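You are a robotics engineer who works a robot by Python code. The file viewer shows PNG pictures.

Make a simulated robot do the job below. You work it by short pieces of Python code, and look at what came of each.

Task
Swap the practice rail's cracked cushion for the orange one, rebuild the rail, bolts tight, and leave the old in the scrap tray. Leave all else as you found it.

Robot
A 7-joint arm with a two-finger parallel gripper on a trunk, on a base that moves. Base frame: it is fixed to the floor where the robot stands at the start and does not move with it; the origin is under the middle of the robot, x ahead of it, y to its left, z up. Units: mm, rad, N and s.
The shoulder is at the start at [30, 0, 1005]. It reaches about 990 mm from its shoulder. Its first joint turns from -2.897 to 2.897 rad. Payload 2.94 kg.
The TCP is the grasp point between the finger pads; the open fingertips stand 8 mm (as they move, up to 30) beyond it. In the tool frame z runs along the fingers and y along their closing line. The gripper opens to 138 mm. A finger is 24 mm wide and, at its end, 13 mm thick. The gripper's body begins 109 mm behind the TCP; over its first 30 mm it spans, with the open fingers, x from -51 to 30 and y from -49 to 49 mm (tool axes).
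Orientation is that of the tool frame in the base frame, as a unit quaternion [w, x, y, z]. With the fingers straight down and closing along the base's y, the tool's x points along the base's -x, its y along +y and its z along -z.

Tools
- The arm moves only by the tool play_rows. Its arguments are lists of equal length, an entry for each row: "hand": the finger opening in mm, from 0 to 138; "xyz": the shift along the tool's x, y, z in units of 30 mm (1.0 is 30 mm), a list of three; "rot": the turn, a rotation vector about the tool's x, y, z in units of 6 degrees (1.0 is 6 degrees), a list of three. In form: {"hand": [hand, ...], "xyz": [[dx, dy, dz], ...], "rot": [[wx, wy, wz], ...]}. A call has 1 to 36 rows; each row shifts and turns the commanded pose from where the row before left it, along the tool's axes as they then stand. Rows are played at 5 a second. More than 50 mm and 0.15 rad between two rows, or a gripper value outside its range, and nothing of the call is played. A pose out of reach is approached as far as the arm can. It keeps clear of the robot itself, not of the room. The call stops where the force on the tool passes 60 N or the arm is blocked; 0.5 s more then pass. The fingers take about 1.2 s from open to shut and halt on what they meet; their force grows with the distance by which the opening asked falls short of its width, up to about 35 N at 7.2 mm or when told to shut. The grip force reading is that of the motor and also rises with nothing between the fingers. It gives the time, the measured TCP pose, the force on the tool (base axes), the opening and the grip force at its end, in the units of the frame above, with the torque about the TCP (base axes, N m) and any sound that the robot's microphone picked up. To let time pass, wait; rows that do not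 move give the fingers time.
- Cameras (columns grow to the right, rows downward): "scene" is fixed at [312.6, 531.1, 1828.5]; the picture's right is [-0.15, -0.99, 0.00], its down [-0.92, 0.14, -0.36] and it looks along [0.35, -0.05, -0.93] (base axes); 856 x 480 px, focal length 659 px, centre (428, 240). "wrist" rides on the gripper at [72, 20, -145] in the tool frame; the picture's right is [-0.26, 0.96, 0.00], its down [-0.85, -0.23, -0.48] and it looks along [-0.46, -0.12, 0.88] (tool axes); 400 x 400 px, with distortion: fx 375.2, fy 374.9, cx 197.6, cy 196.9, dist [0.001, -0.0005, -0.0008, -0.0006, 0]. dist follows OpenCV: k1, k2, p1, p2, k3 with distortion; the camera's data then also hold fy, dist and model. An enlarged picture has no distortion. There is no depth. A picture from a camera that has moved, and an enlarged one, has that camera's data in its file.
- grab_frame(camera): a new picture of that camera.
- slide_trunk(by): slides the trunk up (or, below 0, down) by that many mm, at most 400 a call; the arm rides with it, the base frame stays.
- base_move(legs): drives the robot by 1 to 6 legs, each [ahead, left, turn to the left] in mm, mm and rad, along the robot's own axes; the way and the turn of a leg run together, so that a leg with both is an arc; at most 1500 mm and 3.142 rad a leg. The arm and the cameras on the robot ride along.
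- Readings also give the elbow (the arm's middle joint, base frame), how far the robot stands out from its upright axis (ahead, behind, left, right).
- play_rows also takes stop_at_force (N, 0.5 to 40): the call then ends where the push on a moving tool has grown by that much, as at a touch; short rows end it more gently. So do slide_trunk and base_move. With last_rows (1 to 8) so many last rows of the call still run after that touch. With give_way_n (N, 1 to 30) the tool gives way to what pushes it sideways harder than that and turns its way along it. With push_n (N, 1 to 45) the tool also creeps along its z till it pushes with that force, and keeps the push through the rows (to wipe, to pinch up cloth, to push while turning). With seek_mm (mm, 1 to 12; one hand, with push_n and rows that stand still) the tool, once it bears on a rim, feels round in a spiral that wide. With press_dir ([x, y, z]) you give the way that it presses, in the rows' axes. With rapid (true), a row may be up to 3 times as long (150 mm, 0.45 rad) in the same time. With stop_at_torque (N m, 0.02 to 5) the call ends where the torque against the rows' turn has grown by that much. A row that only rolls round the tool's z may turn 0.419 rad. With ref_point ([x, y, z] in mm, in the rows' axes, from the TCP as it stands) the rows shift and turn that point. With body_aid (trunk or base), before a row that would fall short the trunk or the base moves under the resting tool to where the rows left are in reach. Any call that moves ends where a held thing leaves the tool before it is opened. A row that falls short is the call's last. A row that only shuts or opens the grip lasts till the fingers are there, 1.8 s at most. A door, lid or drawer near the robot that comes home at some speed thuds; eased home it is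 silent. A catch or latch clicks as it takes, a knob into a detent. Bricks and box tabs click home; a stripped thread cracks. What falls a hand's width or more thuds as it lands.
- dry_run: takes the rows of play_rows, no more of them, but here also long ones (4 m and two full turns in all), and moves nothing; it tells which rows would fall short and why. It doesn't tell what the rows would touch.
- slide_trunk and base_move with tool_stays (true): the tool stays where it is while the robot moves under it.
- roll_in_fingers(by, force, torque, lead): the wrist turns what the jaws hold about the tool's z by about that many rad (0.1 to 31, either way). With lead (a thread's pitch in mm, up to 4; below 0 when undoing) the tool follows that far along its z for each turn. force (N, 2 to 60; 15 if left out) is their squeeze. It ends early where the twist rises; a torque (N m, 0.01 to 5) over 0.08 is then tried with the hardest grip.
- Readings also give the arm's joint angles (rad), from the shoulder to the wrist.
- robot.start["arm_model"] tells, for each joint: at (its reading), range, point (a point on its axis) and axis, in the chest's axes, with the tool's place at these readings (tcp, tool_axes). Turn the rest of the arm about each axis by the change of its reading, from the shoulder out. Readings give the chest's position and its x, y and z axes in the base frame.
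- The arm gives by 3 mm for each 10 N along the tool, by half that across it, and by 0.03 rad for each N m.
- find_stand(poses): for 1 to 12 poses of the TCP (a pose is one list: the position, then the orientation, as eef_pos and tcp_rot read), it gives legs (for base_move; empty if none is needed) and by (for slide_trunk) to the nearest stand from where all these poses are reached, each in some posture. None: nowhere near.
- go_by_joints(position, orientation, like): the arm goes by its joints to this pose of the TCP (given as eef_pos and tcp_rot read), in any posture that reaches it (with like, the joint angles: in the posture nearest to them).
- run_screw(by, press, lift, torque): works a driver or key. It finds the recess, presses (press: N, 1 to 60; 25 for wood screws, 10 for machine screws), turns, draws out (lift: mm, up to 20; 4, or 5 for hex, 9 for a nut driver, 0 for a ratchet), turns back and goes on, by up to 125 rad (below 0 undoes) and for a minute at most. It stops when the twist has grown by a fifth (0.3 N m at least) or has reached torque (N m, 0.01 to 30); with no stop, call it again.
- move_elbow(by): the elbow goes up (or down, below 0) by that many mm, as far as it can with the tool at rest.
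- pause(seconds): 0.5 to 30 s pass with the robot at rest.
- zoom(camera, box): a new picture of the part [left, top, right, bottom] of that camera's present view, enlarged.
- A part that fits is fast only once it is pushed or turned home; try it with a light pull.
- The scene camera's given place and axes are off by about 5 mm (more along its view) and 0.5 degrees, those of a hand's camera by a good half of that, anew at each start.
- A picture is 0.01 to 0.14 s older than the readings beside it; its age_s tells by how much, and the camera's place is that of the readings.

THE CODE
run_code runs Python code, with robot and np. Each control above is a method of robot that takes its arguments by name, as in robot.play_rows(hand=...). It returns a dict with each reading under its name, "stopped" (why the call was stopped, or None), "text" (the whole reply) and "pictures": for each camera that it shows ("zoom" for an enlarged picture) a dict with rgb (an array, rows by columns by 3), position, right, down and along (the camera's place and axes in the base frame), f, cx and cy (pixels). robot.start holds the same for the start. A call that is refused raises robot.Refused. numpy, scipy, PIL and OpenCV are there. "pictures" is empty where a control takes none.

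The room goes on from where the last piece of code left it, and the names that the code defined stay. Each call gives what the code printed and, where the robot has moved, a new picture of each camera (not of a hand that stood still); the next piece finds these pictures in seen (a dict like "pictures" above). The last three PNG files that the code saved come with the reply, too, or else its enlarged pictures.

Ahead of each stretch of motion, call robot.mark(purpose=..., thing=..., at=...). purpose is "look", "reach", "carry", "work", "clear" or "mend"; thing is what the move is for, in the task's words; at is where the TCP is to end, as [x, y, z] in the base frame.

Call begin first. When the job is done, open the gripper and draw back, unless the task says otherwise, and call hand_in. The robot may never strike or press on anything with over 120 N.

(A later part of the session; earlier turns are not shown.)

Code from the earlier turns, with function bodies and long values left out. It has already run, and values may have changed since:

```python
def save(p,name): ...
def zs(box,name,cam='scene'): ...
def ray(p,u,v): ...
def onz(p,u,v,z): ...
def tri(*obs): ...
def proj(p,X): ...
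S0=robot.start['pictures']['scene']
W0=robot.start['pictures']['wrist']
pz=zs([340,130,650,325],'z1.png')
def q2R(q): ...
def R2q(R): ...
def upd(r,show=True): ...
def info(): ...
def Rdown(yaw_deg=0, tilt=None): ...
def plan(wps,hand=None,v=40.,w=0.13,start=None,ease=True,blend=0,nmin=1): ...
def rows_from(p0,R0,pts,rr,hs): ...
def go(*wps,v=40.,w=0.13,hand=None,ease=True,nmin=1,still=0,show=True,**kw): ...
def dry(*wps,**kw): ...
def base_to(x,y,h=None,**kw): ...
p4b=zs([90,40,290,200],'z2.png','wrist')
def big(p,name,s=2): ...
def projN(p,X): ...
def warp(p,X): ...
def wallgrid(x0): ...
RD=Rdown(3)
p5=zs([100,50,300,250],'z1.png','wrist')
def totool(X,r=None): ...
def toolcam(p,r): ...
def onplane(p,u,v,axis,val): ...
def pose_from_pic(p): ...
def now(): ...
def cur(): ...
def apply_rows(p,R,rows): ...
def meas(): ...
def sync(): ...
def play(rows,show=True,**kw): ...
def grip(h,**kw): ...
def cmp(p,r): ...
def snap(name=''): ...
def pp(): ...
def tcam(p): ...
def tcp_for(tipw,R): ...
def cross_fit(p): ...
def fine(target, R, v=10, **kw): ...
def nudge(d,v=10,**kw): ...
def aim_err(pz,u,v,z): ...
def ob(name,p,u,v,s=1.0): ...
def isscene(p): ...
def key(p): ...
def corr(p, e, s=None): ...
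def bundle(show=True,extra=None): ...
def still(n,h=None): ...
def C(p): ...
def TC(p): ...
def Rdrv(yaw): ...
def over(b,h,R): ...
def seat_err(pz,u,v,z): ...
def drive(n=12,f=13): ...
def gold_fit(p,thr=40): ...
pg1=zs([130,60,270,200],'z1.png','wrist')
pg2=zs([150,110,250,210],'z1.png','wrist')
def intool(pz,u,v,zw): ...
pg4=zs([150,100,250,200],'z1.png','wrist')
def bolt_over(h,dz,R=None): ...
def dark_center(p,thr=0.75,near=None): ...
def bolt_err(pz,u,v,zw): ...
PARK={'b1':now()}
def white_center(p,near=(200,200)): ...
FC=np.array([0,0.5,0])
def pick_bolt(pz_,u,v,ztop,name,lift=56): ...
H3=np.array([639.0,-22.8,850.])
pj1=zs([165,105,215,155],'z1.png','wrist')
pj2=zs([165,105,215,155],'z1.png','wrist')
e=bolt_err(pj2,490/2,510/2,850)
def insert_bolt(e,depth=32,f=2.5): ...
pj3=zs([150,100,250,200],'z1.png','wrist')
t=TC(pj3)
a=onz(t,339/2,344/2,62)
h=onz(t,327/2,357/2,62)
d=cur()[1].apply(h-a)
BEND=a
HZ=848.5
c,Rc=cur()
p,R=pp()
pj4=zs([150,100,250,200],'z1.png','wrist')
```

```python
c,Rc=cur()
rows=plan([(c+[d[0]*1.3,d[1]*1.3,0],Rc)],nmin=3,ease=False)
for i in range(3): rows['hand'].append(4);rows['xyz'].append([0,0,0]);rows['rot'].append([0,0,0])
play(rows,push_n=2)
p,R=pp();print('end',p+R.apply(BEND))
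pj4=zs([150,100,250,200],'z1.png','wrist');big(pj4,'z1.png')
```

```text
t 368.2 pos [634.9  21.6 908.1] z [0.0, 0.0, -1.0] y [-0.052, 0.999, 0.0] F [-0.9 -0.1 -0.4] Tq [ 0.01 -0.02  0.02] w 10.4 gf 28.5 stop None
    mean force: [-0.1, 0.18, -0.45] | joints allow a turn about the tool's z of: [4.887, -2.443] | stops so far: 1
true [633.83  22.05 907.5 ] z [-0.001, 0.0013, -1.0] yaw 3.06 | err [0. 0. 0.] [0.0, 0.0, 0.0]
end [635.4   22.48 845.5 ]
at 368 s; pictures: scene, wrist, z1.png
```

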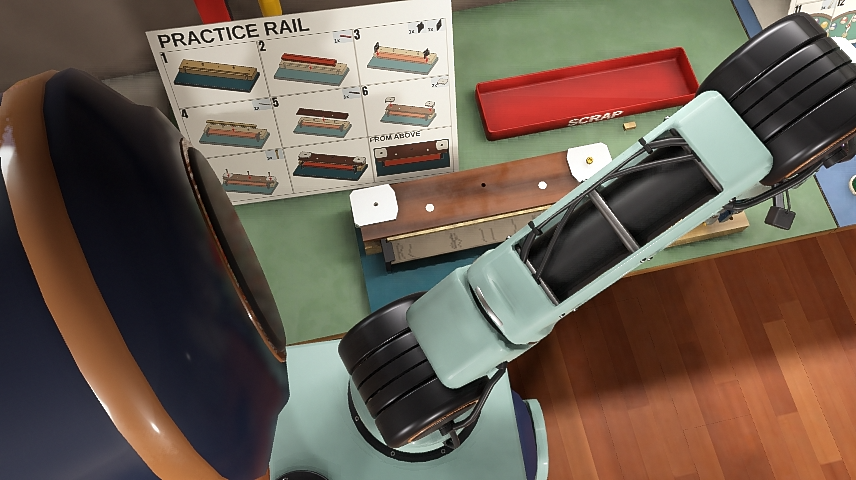

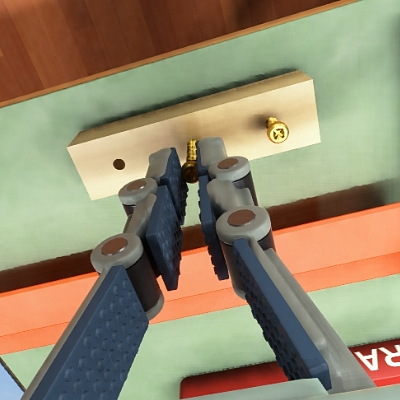

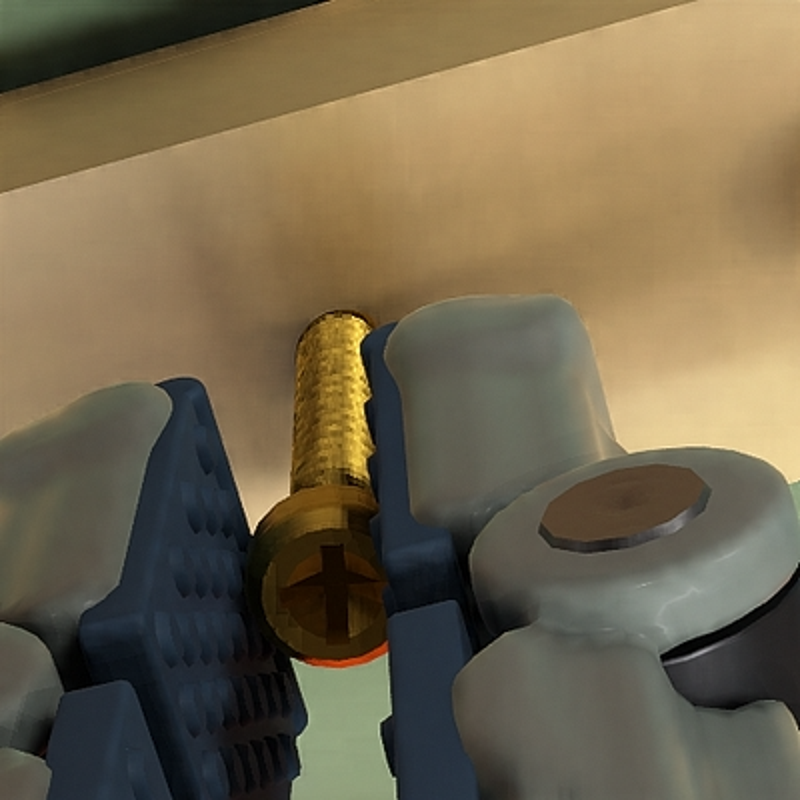

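```python
nudge([0,0,-26],v=5,stop_at_force=3)
p,R=pp();print('end',p+R.apply(BEND))
if (p+R.apply(BEND))[2]<829:
    PARK['b2']=now()
    robot.mark(purpose='clear',thing='middle bolt',at=(cur()[0]+[0,0,30]).tolist())
    grip(22)
    br=np.array([744.7,200.5]); tg=np.array([br[0],br[1],931.2])-RD.apply(FC)
    robot.mark(purpose='reach',thing='right bolt',at=tg.tolist())
    c,Rc=cur()
    go((c+[0,0,35],RD),([690,100,962],RD),(tg+[-8,-20,36],RD),(tg+[0,0,18],RD),still=1)
    pp()
    pk1=zs([150,100,250,200],'z1.png','wrist');big(pk1,'z1.png')
```

```text
t 370.1 pos [634.9  21.3 887. ] z [0.0, 0.0, -1.0] y [-0.052, 0.999, 0.0] F [-1.1 -0.4  0.7] Tq [ 0.02  0.02 -0.02] w 10.4 gf 28.6 stop stopped in row 7: the force on the tool changed by as much as was asked; the commanded pose now lies on the row's line, as far along as the tool got
    joints allow a turn about the tool's z of: [4.887, -2.443] | stops so far: 1 | stopped in row 7: the force on the tool changed by as much as was asked; the commanded pose now lies on the row's line, as far along as the tool got
true [633.74  22.92 886.29] z [-0.0003, -0.0003, -1.0] yaw 3.07 | err [0. 0. 0.] [0.0, 0.0, 0.0]
end [635.36  23.25 824.29]
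t 370.6 pos [634.9  21.4 887. ] z [0.0, 0.0, -1.0] y [-0.052, 0.999, 0.0] F [0.5 0.1 0.3] Tq [-0.04 -0.01  0.  ] w 21.5 gf 0.1 stop None
    mean force: [-0.17, -0.36, -0.11] | joints allow a turn about the tool's z of: [4.887, -2.443] | stops so far: 1
t 372.6 pos [747.2 201.9 949. ] z [-0.002, -0.0, -1.0] y [-0.052, 0.999, 0.0] F [ 0.3  0.2 -0.2] Tq [-0.03 -0.01  0.02] w 21.5 gf 0.1 stop None
    joints allow a turn about the tool's z of: [4.712, -3.142] | stops so far: 1
true [744.41 200.99 948.6 ] z [-0.0015, -0.0004, -1.0] yaw 2.90 | err [-0.32  0.99 -0.6 ] [-0.0005, 0.0015, -0.0017]
at 373 s; pictures: scene, wrist, z1.png
```

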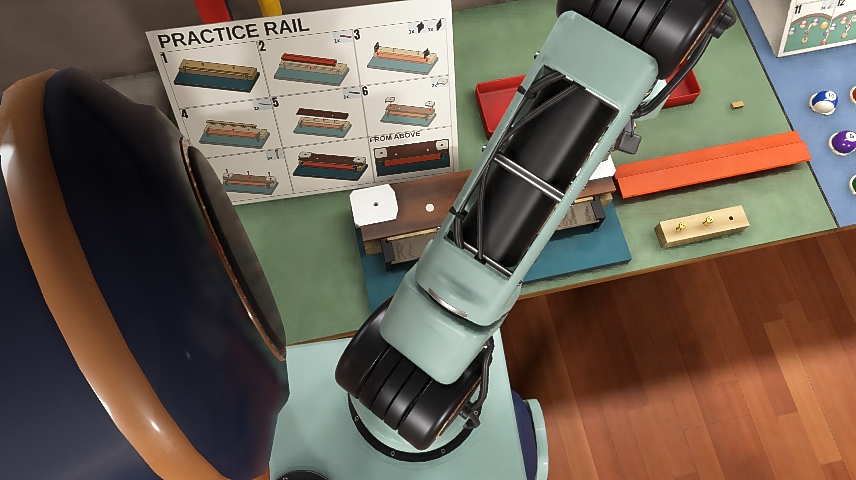

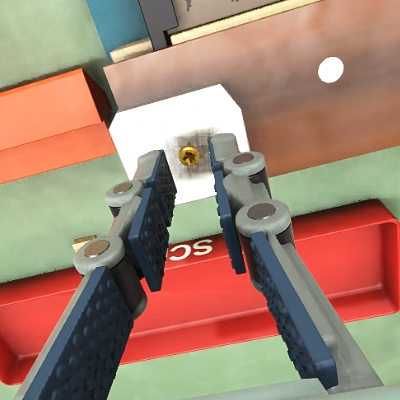

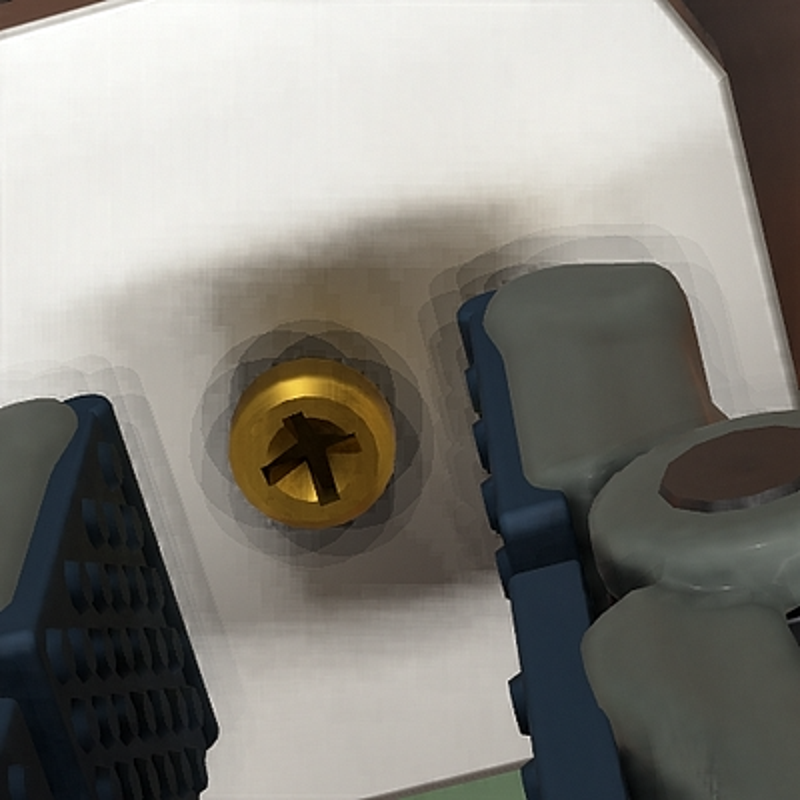

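```python
pick_bolt(pk1,312/2,458/2,911.5,'right bolt')
pk2=zs([150,100,250,200],'z1.png','wrist');big(pk2,'z1.png')
K2=snap('k2')
pk2b=zs([90,60,290,220],'z2.png','wrist');big(pk2b,'z2.png')
```

```text
in tool [ 0.03 -0.72 37.1 ]
t 374.5 pos [746.5 199.1 933. ] z [-0.002, 0.002, -1.0] y [-0.052, 0.999, 0.002] F [ 0.1 -0.4  0.7] Tq [ 0.02 -0.03 -0.01] w 17.5 gf 0.0 stop None
    joints allow a turn about the tool's z of: [4.712, -2.967] | stops so far: 1
t 375.4 pos [746.3 199.2 933.7] z [-0.002, 0.008, -1.0] y [-0.054, 0.999, 0.008] F [0.4 2.6 0.6] Tq [0.08 0.   0.  ] w 10.7 gf 27.7 stop None
    mean force: [-0.09, 1.75, -0.2] | joints allow a turn about the tool's z of: [4.712, -2.967] | stops so far: 1
t 378.5 pos [746.4 199.4 990. ] z [-0.002, 0.004, -1.0] y [-0.052, 0.999, 0.004] F [-0.3 -0.4  0.3] Tq [ 0.   -0.01 -0.01] w 10.7 gf 27.5 stop None
    joints allow a turn about the tool's z of: [4.712, -2.967] | stops so far: 1
true [745.71 197.82 989.3 ] z [-0.004, 0.0072, -1.0] yaw 3.08 | err [ 0.94 -0.96  1.5 ] [0.0072, 0.004, 0.0014]
at 378 s; pictures: scene, wrist, z1.png, z2.png
```

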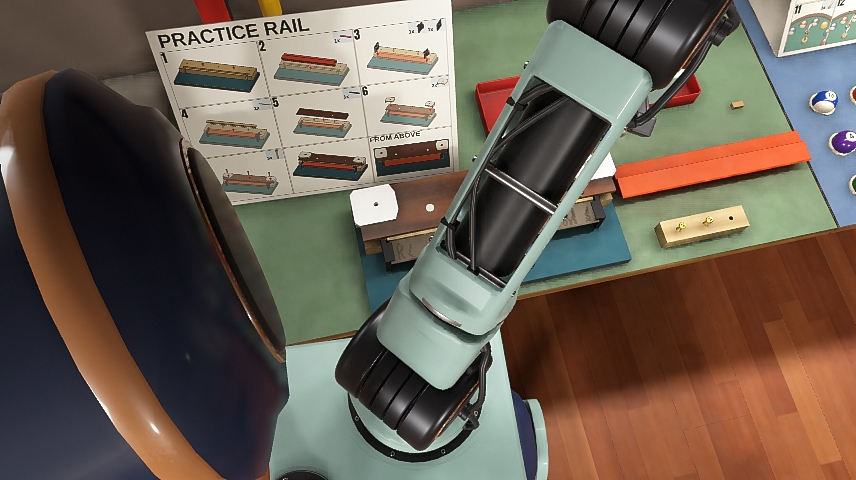

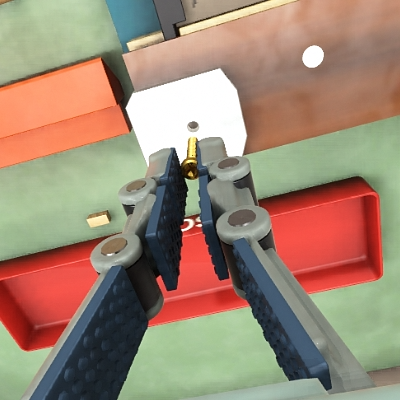

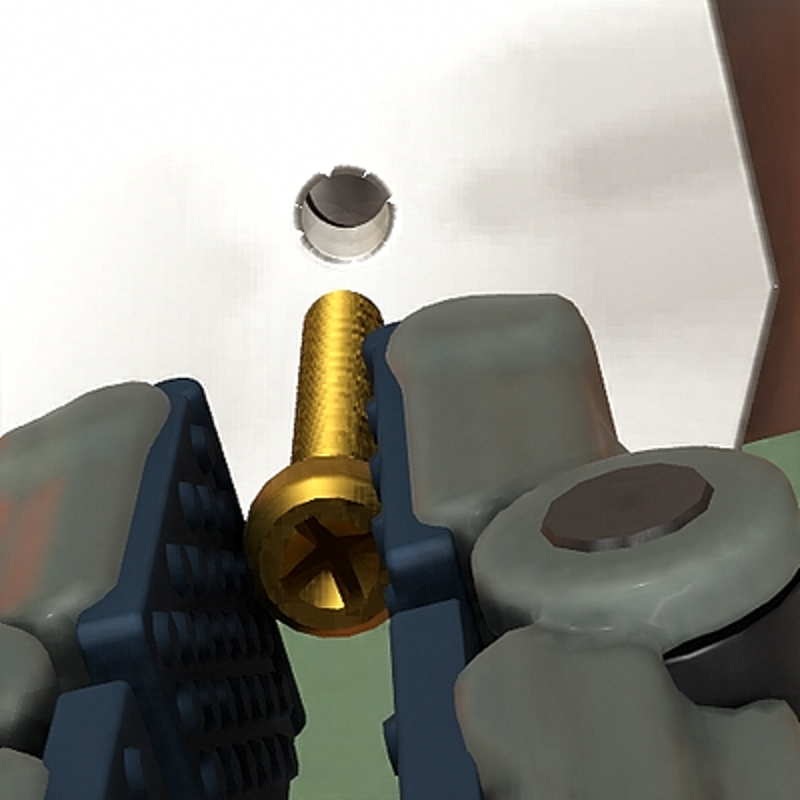

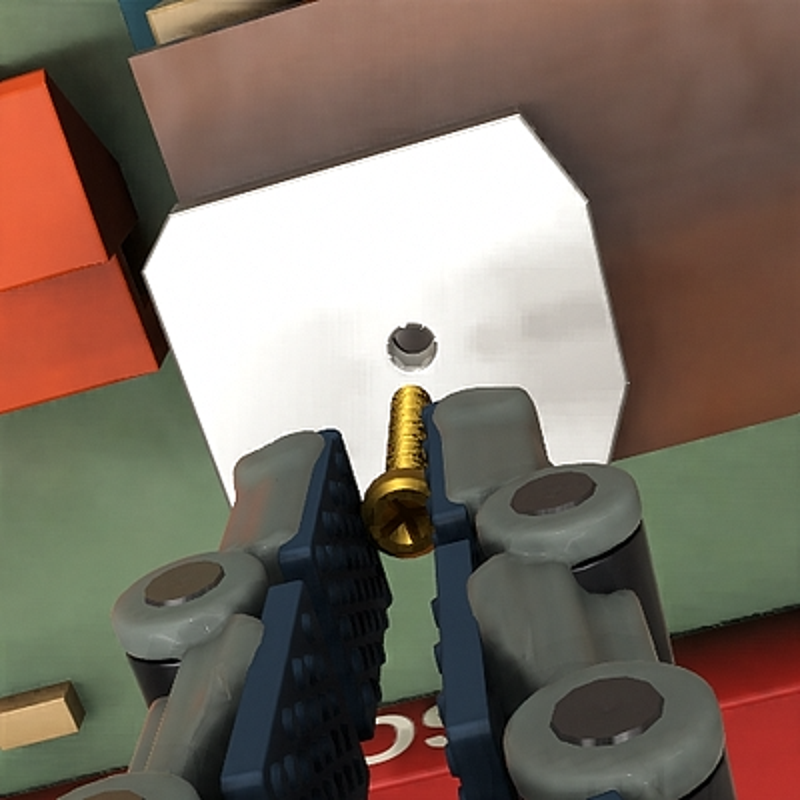

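```python
BEND=onz(TC(pk2),343/2,330/2,63.3); print(BEND)
H3[2]=HZ
robot.mark(purpose='carry',thing='right bolt',at=bolt_over(H3,5).tolist())
go(([715,140,995],RD),([650,10,965],RD),(bolt_over(H3,22),RD))
go((bolt_over(H3,6),RD),v=5,still=2)
pp()
pl1=zs([165,105,215,155],'z1.png','wrist');big(pl1,'z1.png')
```

```text
[-1.14  0.67 63.3 ]
t 380.7 pos [640.4 -23.4 937.7] z [0.0, -0.002, -1.0] y [-0.052, 0.999, -0.002] F [ 1.1 -0.6  0.4] Tq [-0.01  0.    0.  ] w 10.7 gf 27.2 stop None
    joints allow a turn about the tool's z of: [4.887, -2.269] | stops so far: 1
t 382.1 pos [640.  -23.4 920.6] z [0.0, -0.002, -1.0] y [-0.052, 0.999, -0.002] F [ 0.8  0.1 -0.4] Tq [ 0.    0.03 -0.01] w 10.7 gf 27.3 stop None
    mean force: [0.22, 0.04, -0.3] | joints allow a turn about the tool's z of: [4.887, -2.269] | stops so far: 1
true [638.95 -24.16 918.81] z [-0.0015, -0.0011, -1.0] yaw 3.02 | err [ 1.05 -0.63  1.01] [-0.0011, 0.0015, 0.0004]
at 382 s; pictures: scene, wrist, z1.png
```

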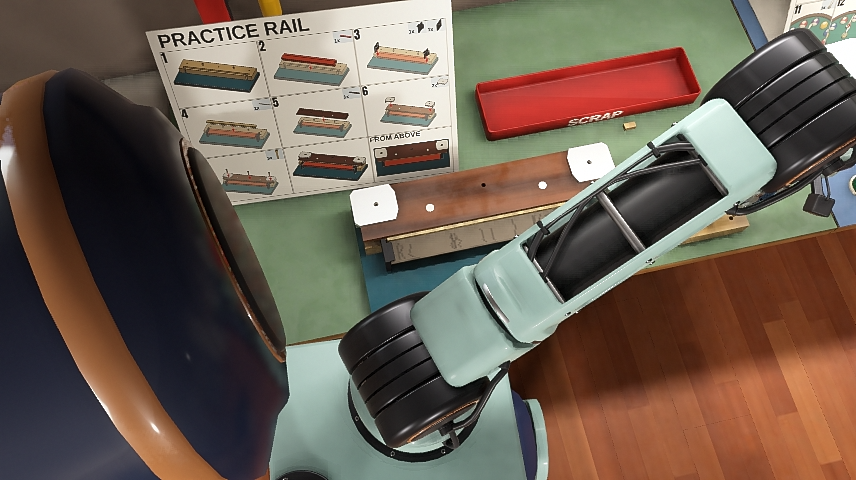

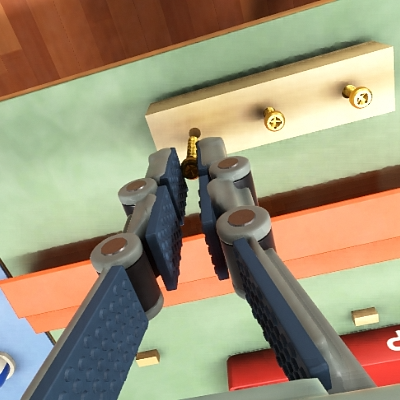

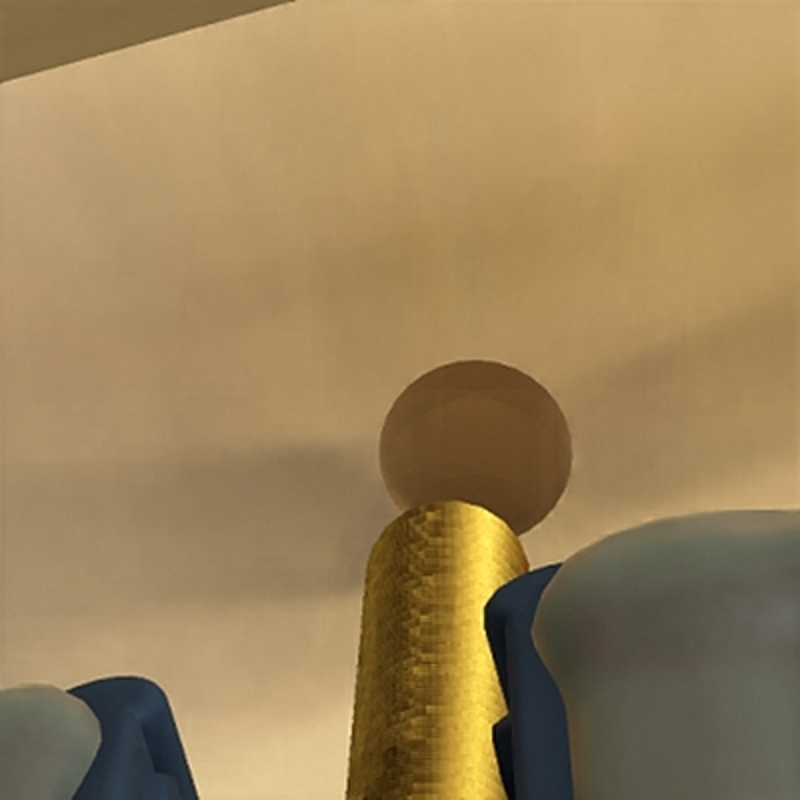

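```python
e=bolt_err(pl1,476/2,453/2,HZ);print(e)
en=insert_bolt(e)
pl2=zs([150,100,250,200],'z1.png','wrist');big(pl2,'z1.png')
```

```text
[-2.21  1.5  -7.01]
t 383.7 pos [635.8 -23.8 914.4] z [0.0, -0.002, -1.0] y [-0.052, 0.999, -0.002] F [0.2 0.1 0.3] Tq [0.02 0.03 0.01] w 10.7 gf 27.3 stop stopped in row 5: the force on the tool changed by as much as was asked; the commanded pose now lies on the row's line, as far along as the tool got
    joints allow a turn about the tool's z of: [4.887, -2.269] | stops so far: 1 | stopped in row 5: the force on the tool changed by as much as was asked; the commanded pose now lies on the row's line, as far along as the tool got
end [637.33 -22.32 850.02]
at 384 s; pictures: scene, wrist, z1.png
```

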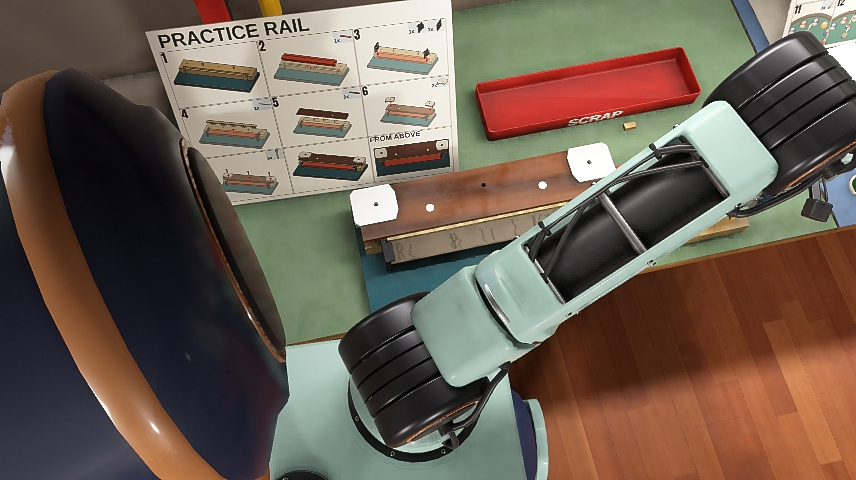

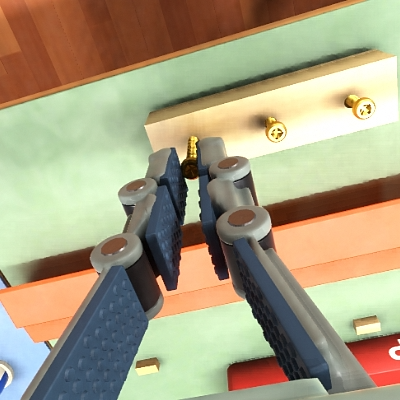

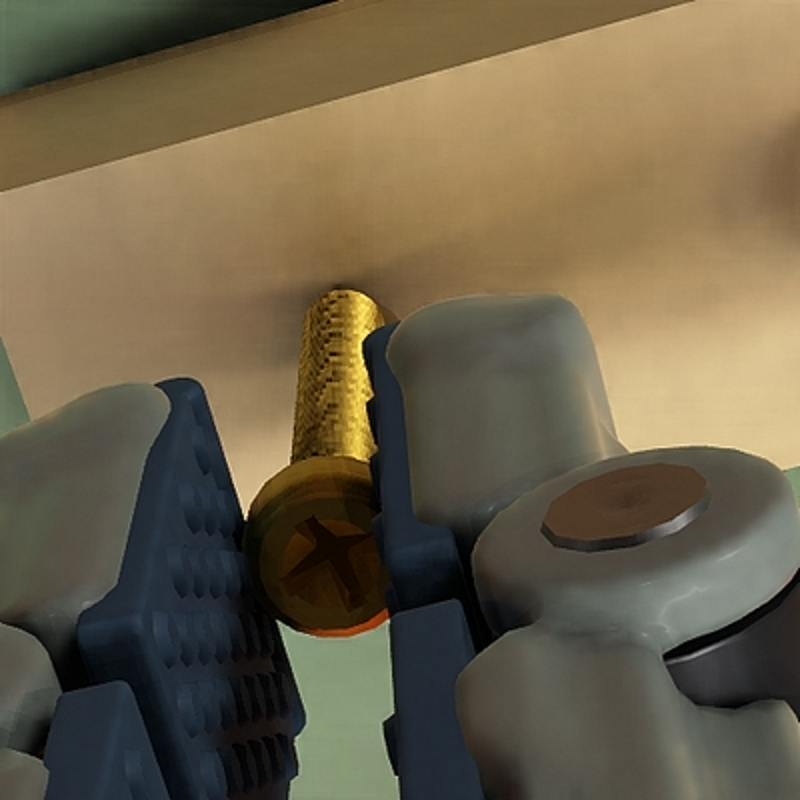

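```python
def slide_in(d,f=2,n=3,m=3):
    c,Rc=cur()
    rows=plan([(c+[d[0],d[1],0],Rc)],nmin=n,ease=False)
    for i in range(m): rows['hand'].append(rows['hand'][-1]);rows['xyz'].append([0,0,0]);rows['rot'].append([0,0,0])
    return play(rows,push_n=f)
t=TC(pl2); a=onz(t,343/2,330/2,65); h=onz(t,356/2,347/2,65); d=cur()[1].apply(h-a); print(d); BEND=a
z0=now()[0][2]
slide_in(d*1.15)
z1=now()[0][2]; print(z0,z1)
if z1<z0-1.5:
    nudge([0,0,-27],v=5,stop_at_force=3)
p,R=pp();print('end',p+R.apply(BEND))
pl3=zs([150,100,250,200],'z1.png','wrist');big(pl3,'z1.png')
```

```text
[ 1.49  0.66 -0.  ]
t 385.1 pos [637.1 -22.7 910.5] z [0.0, -0.002, -1.0] y [-0.052, 0.999, -0.002] F [ 0.3 -1.  -0.1] Tq [0.02 0.03 0.  ] w 10.7 gf 27.1 stop None
    mean force: [-0.42, -0.16, -0.35] | joints allow a turn about the tool's z of: [4.887, -2.269] | stops so far: 1
913.3235169773191 911.014082747285
t 387.0 pos [636.9 -23.  888.7] z [0.0, -0.004, -1.0] y [-0.052, 0.999, -0.004] F [ 0.2 -0.4  0.8] Tq [-0.03 -0.03  0.02] w 10.7 gf 27.2 stop stopped in row 7: the force on the tool changed by as much as was asked; the commanded pose now lies on the row's line, as far along as the tool got
    joints allow a turn about the tool's z of: [4.887, -2.269] | stops so far: 1 | stopped in row 7: the force on the tool changed by as much as was asked; the commanded pose now lies on the row's line, as far along as the tool got
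true [636.72 -23.42 888.16] z [-0.001, -0.0024, -1.0] yaw 3.03 | err [0. 0. 0.] [0.0, 0.0, 0.0]
end [638.35 -22.99 823.16]
at 387 s; pictures: scene, wrist, z1.png
```

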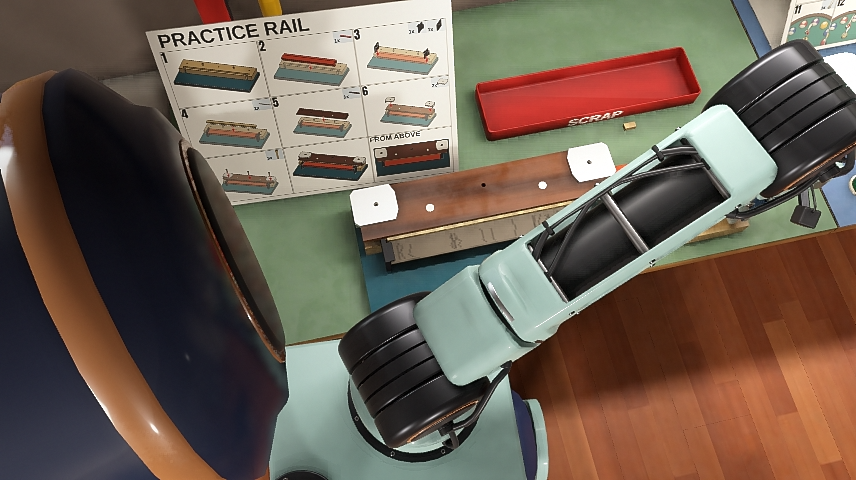

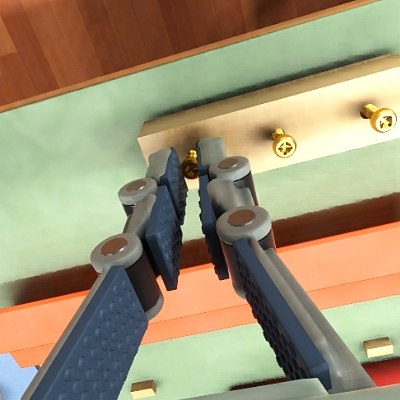

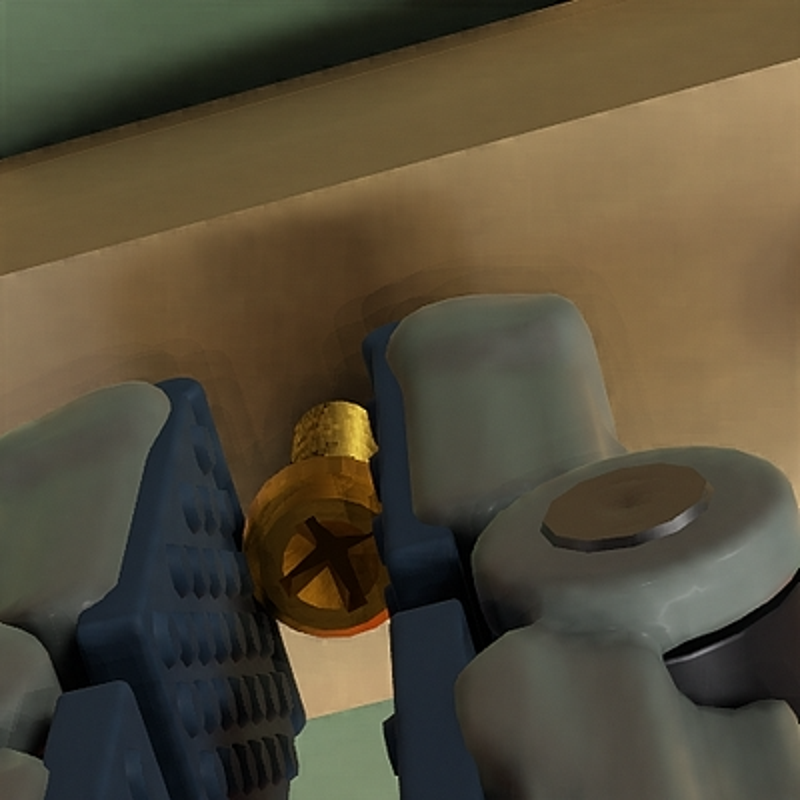

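```python
PARK['b3']=now()
EW,ES,SS,XX=bundle(show=False)
for k in ('bL','bM','bR','dL','dR','plFLt','plFRt','plFRb','h1','h2','h3','lB','lC'): print(k,XX[k])
O=np.array([733.8,370.0,0]); YAW=3.79; U=np.array([np.cos(np.radians(YAW)),np.sin(np.radians(YAW)),0]); Wv=np.array([-U[1],U[0],0])
def toR(X): X=np.array(X); return np.array([(X-O)@U,(X-O)@Wv,X[2]])
def fromR(u,w,z): return O+u*U+w*Wv+[0,0,z]
TZ=821.5
S=C(S0)
def sR(u,v,z,p=None): return toR(onz(C(p) if p is not None else S,u,v,z))
for n,(u,v,z) in dict(tFL=(196,365,TZ),tFR=(836,226,TZ),trayFLb=(490,139,TZ),trayFRb=(696,103,TZ),trayFL=(487,132,TZ+30),trayFR=(702,91,TZ+30),trayBL=(476,83,TZ+30),trayBR=(683,47,TZ+30),
  blk1=(629,124.5,TZ+8),blk2=(737,104,TZ+8),oFL=(623,197,TZ+30),oFR=(811,160,TZ+30),oBL=(614,167,TZ+30),oBR=(797,131,TZ+30),shBL=(208,208,TZ),shBR=(459,174,TZ)).items(): print(n,sR(u,v,z))
for n,(u,v,z) in dict(capFL=(105,272,895),capFR=(723,149,895),noseL=(175,328,878),noseR=(684,225,878),stripL=(163,269,880),ecL=(172,347,841),ecR=(683,242,841),bodyFL=(111,307,841)).items(): print(n,sR(u,v,z,pz))
print(toR(onz(C(pk2b),130/2,58/2,895)))
zs([600,85,760,140],'z1.png');
zs([335,175,445,285],'z2.png');
```

```text
bL [722.56 539.82 906.87]
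bM [733.89 369.86 898.93]
bR [745.53 200.13 905.6 ]
dL [707.97 458.69 896.63]
dR [721.45 278.23 892.21]
plFLt [569.23 569.47 839.41]
plFRt [597.5  150.45 840.91]
plFRb [597.93 150.66 821.55]
h1 [633.    67.56 849.97]
h2 [636.42  22.2  849.16]
h3 [639.45 -22.95 849.33]
lB [694.32 513.15 903.13]
lC [709.66 507.14 903.25]
tFL [-168.1  485.4  821.5]
tFR [-161.99 -566.71  821.5 ]
trayFLb [115.91 -47.22 821.5 ]
trayFRb [ 109.59 -423.04  821.5 ]
trayFL [114.2  -38.62 851.5 ]
trayFR [ 114.71 -423.67  851.5 ]
trayBL [212.4  -43.59 851.5 ]
trayBR [ 208.59 -423.13  851.5 ]
blk1 [  88.83 -288.68  829.5 ]
blk2 [  88.37 -488.36  829.5 ]
oFL [ -48.92 -225.69  851.5 ]
oFR [ -50.39 -554.01  851.5 ]
oBL [   6.17 -228.25  851.5 ]
oBR [   6.03 -553.5   851.5 ]
shBL [ 88.03 442.03 821.5 ]
shBR [ 61.63  20.77 821.5 ]
capFL [-51.39 199.11 895.  ]
capFR [ -51.87 -198.39  895.  ]
noseL [-90.22 163.79 878.  ]
noseR [ -90.7 -164.7  878. ]
stripL [-51.23 163.6  880.  ]
ecL [-89.8  167.31 841.  ]
ecR [ -89.55 -174.06  841.  ]
bodyFL [-54.98 200.45 841.  ]
[ -51.77 -200.53  895.  ]
at 387 s; pictures: z1.png, z2.png
```

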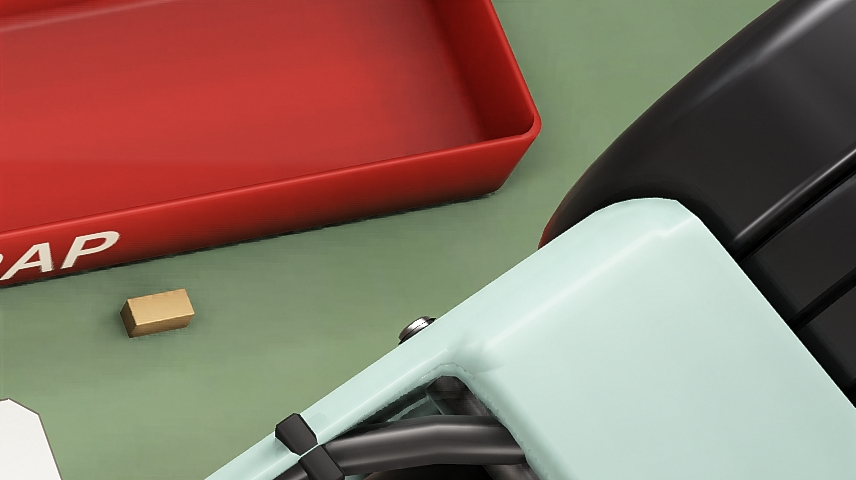

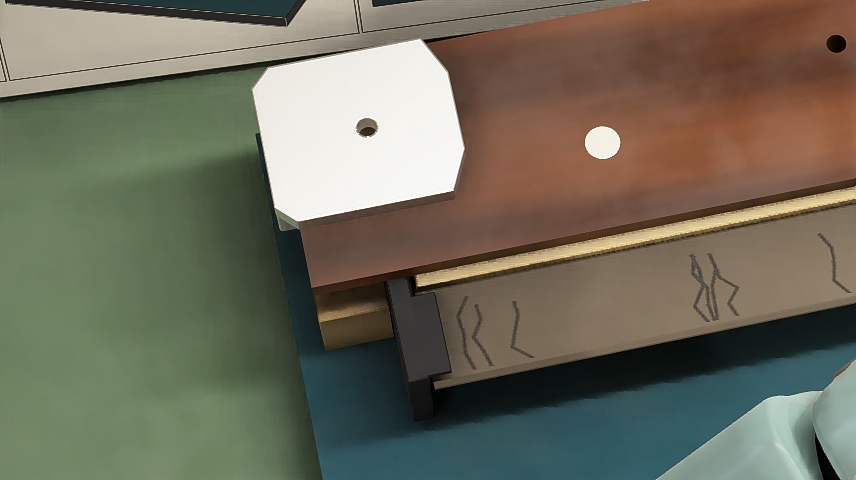

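```python
for n,q,pts in (('80',p4b,[(717,416),(58,583)]),('64',p5,[(607,308),(84,443)]),('24.5',pg1,[(464,437),(168,517)]),('19.9',pg2,[(447,228),(116,313)]),('11',pg4,[(365,335),(196,379)])):
    t=TC(q); print(n,[onplane(t,u/2,v/2,0,11.7) for u,v in pts])
t=TC(W0); print(138,onplane(t,348,120,0,11.7),onplane(t,37,197,0,11.7))
q90=R2q(Rdown(YAW+90)); q0=R2q(Rdown(YAW))
poses=[list(fromR(-135,185,865))+q0,list(fromR(-135,-185,865))+q0,list(fromR(-20,425,850))+q90,list(fromR(-22,-390,865))+q90,list(fromR(163,-232,880))+q90,list(fromR(88,-388,860))+q90,list(fromR(-130,290,860))+q0]
print([np.round(p[:3]) for p in poses])
print(robot.find_stand(poses=[[float(x) for x in p] for p in poses])['text'])
```

```text
80 [array([11.7 , 41.15, 23.44]), array([ 11.7 , -39.64,  22.52])]
64 [array([11.7 , 33.21, 25.2 ]), array([ 11.7 , -31.4 ,  23.65])]
24.5 [array([11.7 , 13.69, 26.2 ]), array([ 11.7 , -12.  ,  24.72])]
19.9 [array([11.7 , 11.05, 25.33]), array([11.7 , -9.47, 24.93])]
11 [array([11.7 ,  6.02, 24.17]), array([11.7 , -4.4 , 23.85])]
138 [11.7  70.48  5.13] [ 11.7  -67.67   3.82]
[array([587., 546., 865.]), array([611., 176., 865.]), array([686., 793., 850.]), array([738., -21., 865.]), array([912., 149., 880.]), array([847., -11., 860.]), array([585., 651., 860.])]
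legs: [[0.0, -150.0, 0.0], [0.0, 0.0, -0.262]]
by: 0.0
at 387 s; pictures: scene, wrist
```

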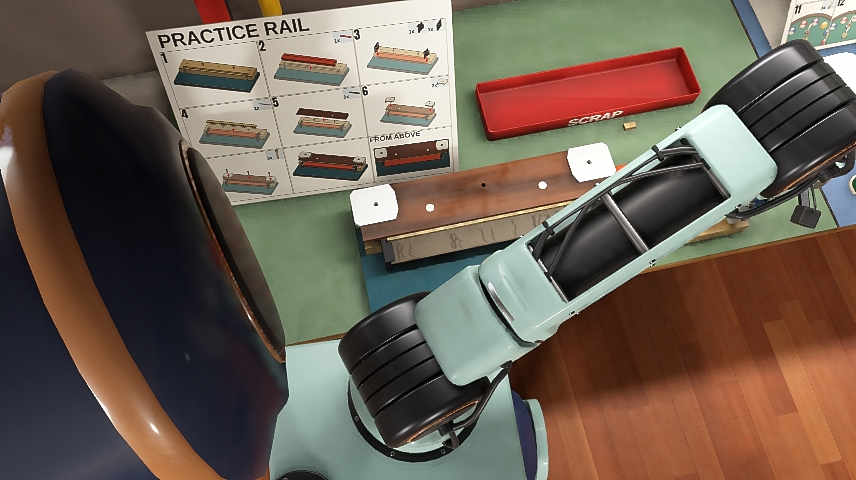

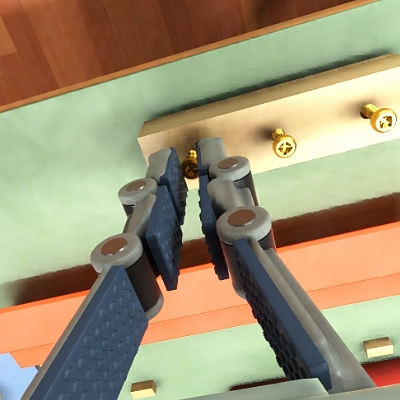

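```python
R0=Rdown(YAW)
robot.mark(purpose='clear',thing='right bolt',at=(cur()[0]+[0,0,30]).tolist())
grip(22)
tg=fromR(0,-172.8,960)-R0.apply(FC)
robot.mark(purpose='reach',thing='right corner plate',at=tg.tolist())
c,Rc=cur()
go((c+[0,0,35],RD,24),([690,70,968],R0,60),(tg+[0,0,10],R0,84))
base_to(298,400,tool_stays=True); info(); sync(); pp()
M1=snap('m1')
pm1=zs([90,50,300,260],'z1.png','wrist');big(pm1,'z1.png')
```

```text
t 387.6 pos [636.8 -21.1 889.6] z [0.0, -0.004, -1.0] y [-0.052, 0.999, -0.004] F [ 0.3 -0.3  0.6] Tq [-0.07  0.01 -0.02] w 21.8 gf 0.0 stop None
    mean force: [0.11, -0.23, 0.12] | joints allow a turn about the tool's z of: [4.887, -2.269] | stops so far: 1
t 389.9 pos [746.8 198.8 972.9] z [0.0, -0.002, -1.0] y [-0.066, 0.998, -0.002] F [ 0.   0.2 -0.3] Tq [ 0.01  0.01 -0.01] w 83.7 gf 0.0 stop None
    joints allow a turn about the tool's z of: [4.712, -2.967] | stops so far: 1
t 393.5 pos [747.3 196.9 973.3] z [0.002, 0.0, -1.0] y [-0.066, 0.998, -0.0] F [0.  0.  0.2] Tq [-0.03  0.03  0.02] w 83.7 gf 0.0 stop None
    stops so far: 1
joint angles [0.489, 0.599, 0.061, 1.916, -0.058, 0.627, -0.471]
elbow [533.3, 290.3, 1509.6]
trunk travel left (down, up) [-450.0, 4.0]
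robot x, y, heading [300.7, 403.1, -0.018]
stands out [502.0, 283.0, 283.0, 283.0]
chest position [298.7, 400.7, 1229.6]
true [745.97 196.34 972.47] z [0.0007, -0.0013, -1.0] yaw 3.75 | err [0. 0. 0.] [0.0, 0.0, 0.0]
at 394 s; pictures: scene, wrist, z1.png
```

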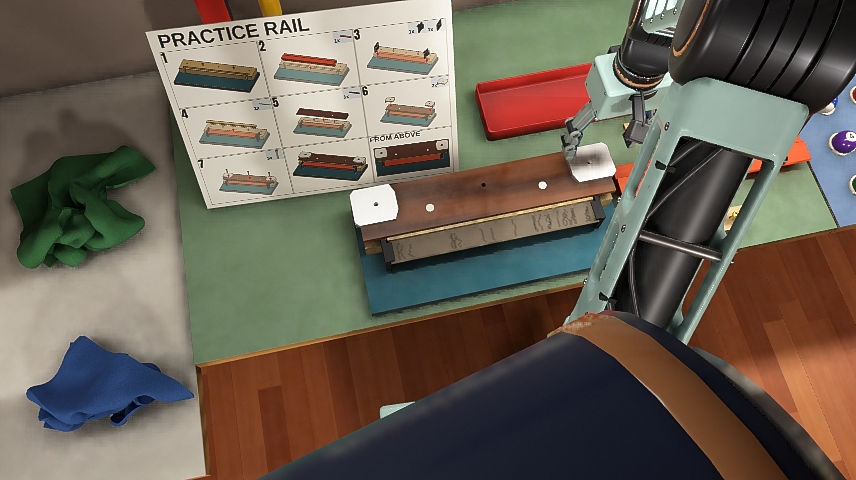

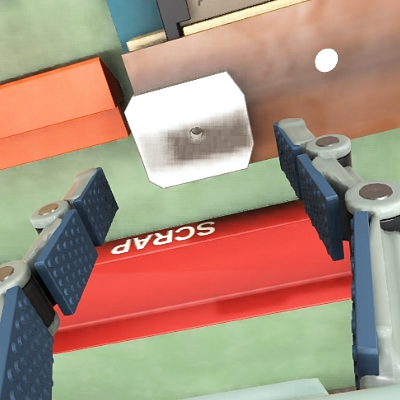

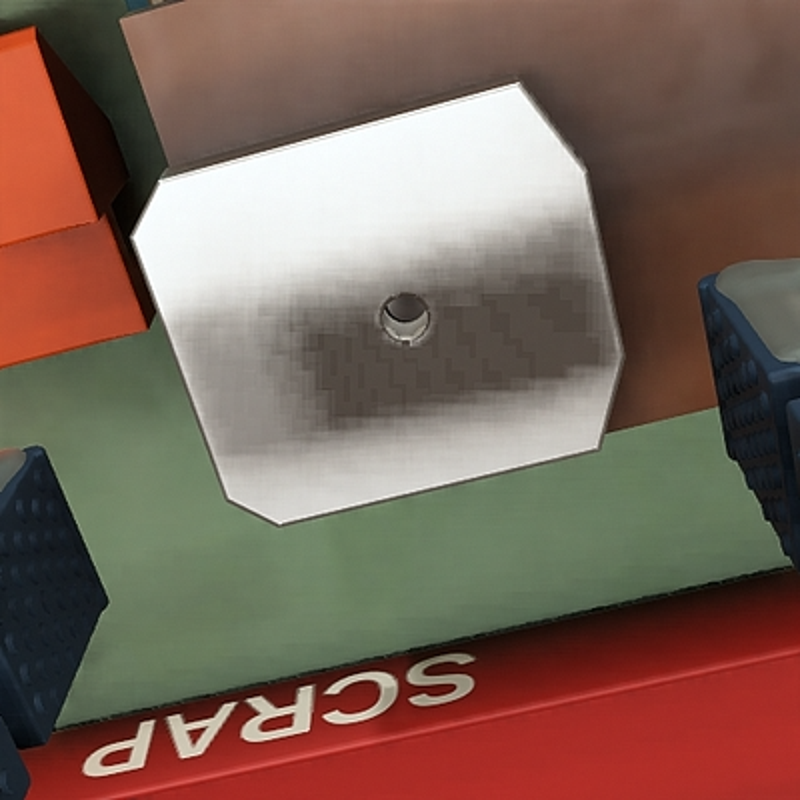

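```python
def pts(pz_,L,z,s=2): return np.array([toR(onz(C(pz_),u/s,v/s,z)) for u,v in L])
P=pts(pm1,[(160,180),(521,82),(587,172),(625,356),(600,449),(279,526),(226,498),(132,237),(405,319)],903.2); print(P)
print('capFR',pts(pm1,[(121,18)],895.1))
cw=(P[2,1]+P[3,1]+P[6,1]+P[7,1])/4; cu=(P[0,0]+P[1,0]+P[4,0]+P[5,0])/4; print(cu,cw)
tg=fromR(cu,cw,921.5)-R0.apply(FC)
go((tg+[0,0,12],R0,80),v=20)
go((tg+[0,0,-6],R0,79),v=2,stop_at_force=2.5)
p,R=pp();print(toR(p))
pm2_=zs([70,70,330,330],'z1.png','wrist');big(pm2_,'z1.png')
zs([545,115,645,195],'z2.png');
```

```text
[[ -30.02 -200.69  903.2 ]
 [ -30.04 -145.65  903.2 ]
 [ -14.99 -139.01  903.2 ]
 [  14.84 -138.93  903.2 ]
 [  29.6  -145.86  903.2 ]
 [  29.79 -200.78  903.2 ]
 [  22.55 -207.76  903.2 ]
 [ -22.97 -207.69  903.2 ]
 [   0.11 -170.96  903.2 ]]
capFR [[ -52.28 -200.17  895.1 ]]
-0.16612811188405718 -173.34611972410454
t 394.7 pos [745.7 196.3 932.7] z [0.004, 0.0, -1.0] y [-0.068, 0.998, -0.0] F [-0.1  0.3 -0.3] Tq [0.   0.   0.04] w 81.0 gf 0.0 stop None
    joints allow a turn about the tool's z of: [4.363, -3.316] | stops so far: 1
t 397.2 pos [746.8 196.3 921.1] z [0.004, 0.0, -1.0] y [-0.068, 0.998, -0.0] F [-0.3  0.3  1. ] Tq [0.04 0.01 0.03] w 80.1 gf 0.1 stop stopped in row 10: the force on the tool changed by as much as was asked; the commanded pose now lies on the row's line, as far along as the tool got
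    joints allow a turn about the tool's z of: [4.363, -3.316] | stops so far: 1 | stopped in row 10: the force on the tool changed by as much as was asked; the commanded pose now lies on the row's line, as far along as the tool got
true [747.14 197.   920.6 ] z [0.0012, -0.0009, -1.0] yaw 3.74 | err [0. 0. 0.] [0.0, 0.0, 0.0]
[   1.87 -173.51  920.6 ]
at 397 s; pictures: scene, wrist, z1.png, z2.png
```

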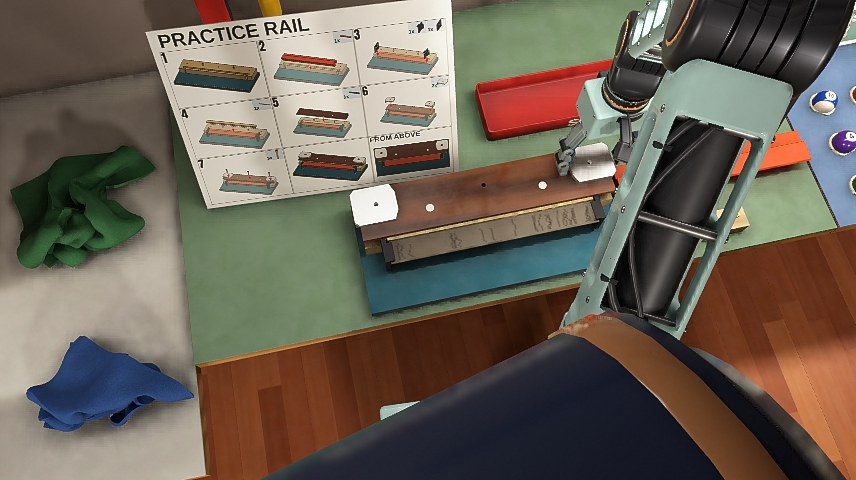

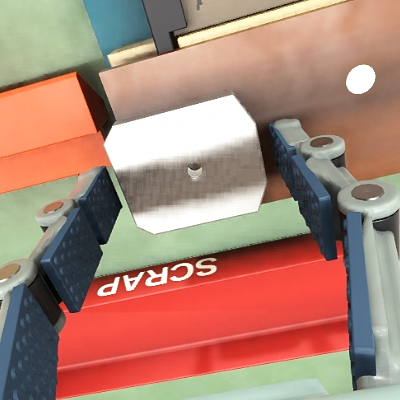

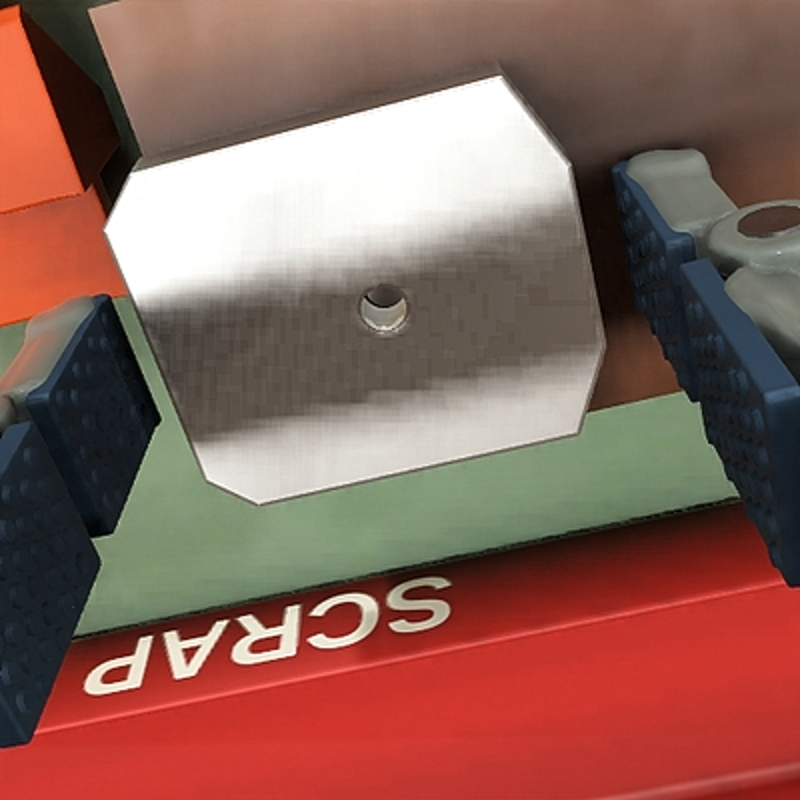

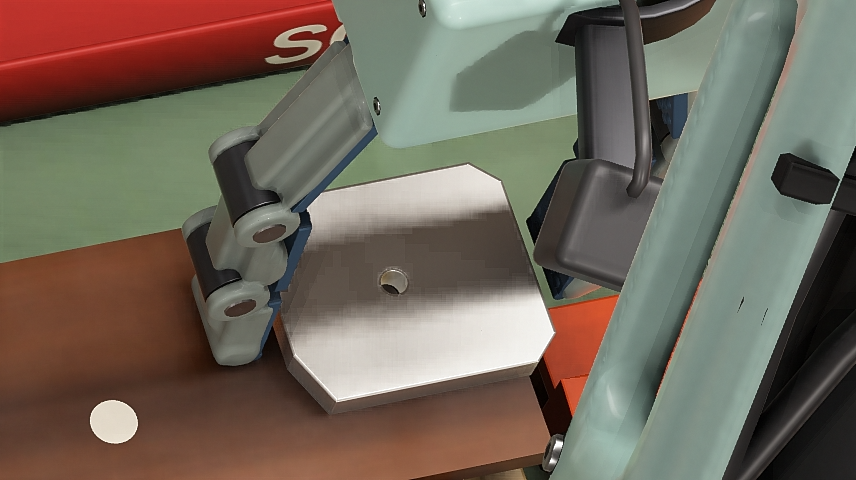

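```python
hp=intool(pm2_,385/2,310/2,903.2); print('hole in tool',hp)
c,Rc=cur()
go((c+[-1,0,1.7],Rc,76),v=10)
grip(63)
PRG=pp(); 
pm3=zs([70,70,330,330],'z1.png','wrist')
robot.mark(purpose='carry',thing='right corner plate',at=fromR(-131,-185,868).tolist())
nudge([0,0,16],v=8,stop_at_force=10)
pp()
pm4=zs([70,70,330,330],'z1.png','wrist');big(pm4,'z1.png')
zs([545,115,645,195],'z2.png');
```

```text
hole in tool [ 0.14  2.84 17.4 ]
t 397.9 pos [746.5 197.7 921.7] z [0.004, 0.0, -1.0] y [-0.068, 0.998, -0.0] F [ 0.7 -0.4  0.1] Tq [-0.03  0.02 -0.04] w 75.9 gf 0.1 stop None
    joints allow a turn about the tool's z of: [4.363, -3.316] | stops so far: 1
t 399.0 pos [746.3 197.6 922.2] z [0.004, 0.0, -1.0] y [-0.068, 0.998, -0.0] F [ 0.  -0.4  0.3] Tq [-0.02  0.   -0.01] w 68.8 gf 20.9 stop None
    mean force: [-0.12, -0.29, 0.37] | joints allow a turn about the tool's z of: [4.363, -3.316] | stops so far: 1
true [744.66 197.06 921.92] z [-0.0008, 0.0015, -1.0] yaw 3.76 | err [-1.48  0.07 -0.38] [0.0023, 0.002, 0.0004]
t 400.2 pos [744.5 197.1 938.9] z [0.004, 0.0, -1.0] y [-0.068, 0.998, -0.0] F [-0.2 -0.3 -1.1] Tq [ 0.   -0.04  0.02] w 68.8 gf 20.8 stop None
    joints allow a turn about the tool's z of: [4.363, -3.316] | stops so far: 1
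true [743.03 196.04 937.64] z [0.0011, 0.0026, -1.0] yaw 3.77 | err [-3.1  -0.96 -0.66] [0.0035, 0.0001, 0.0005]
at 400 s; pictures: scene, wrist, z1.png, z2.png
```

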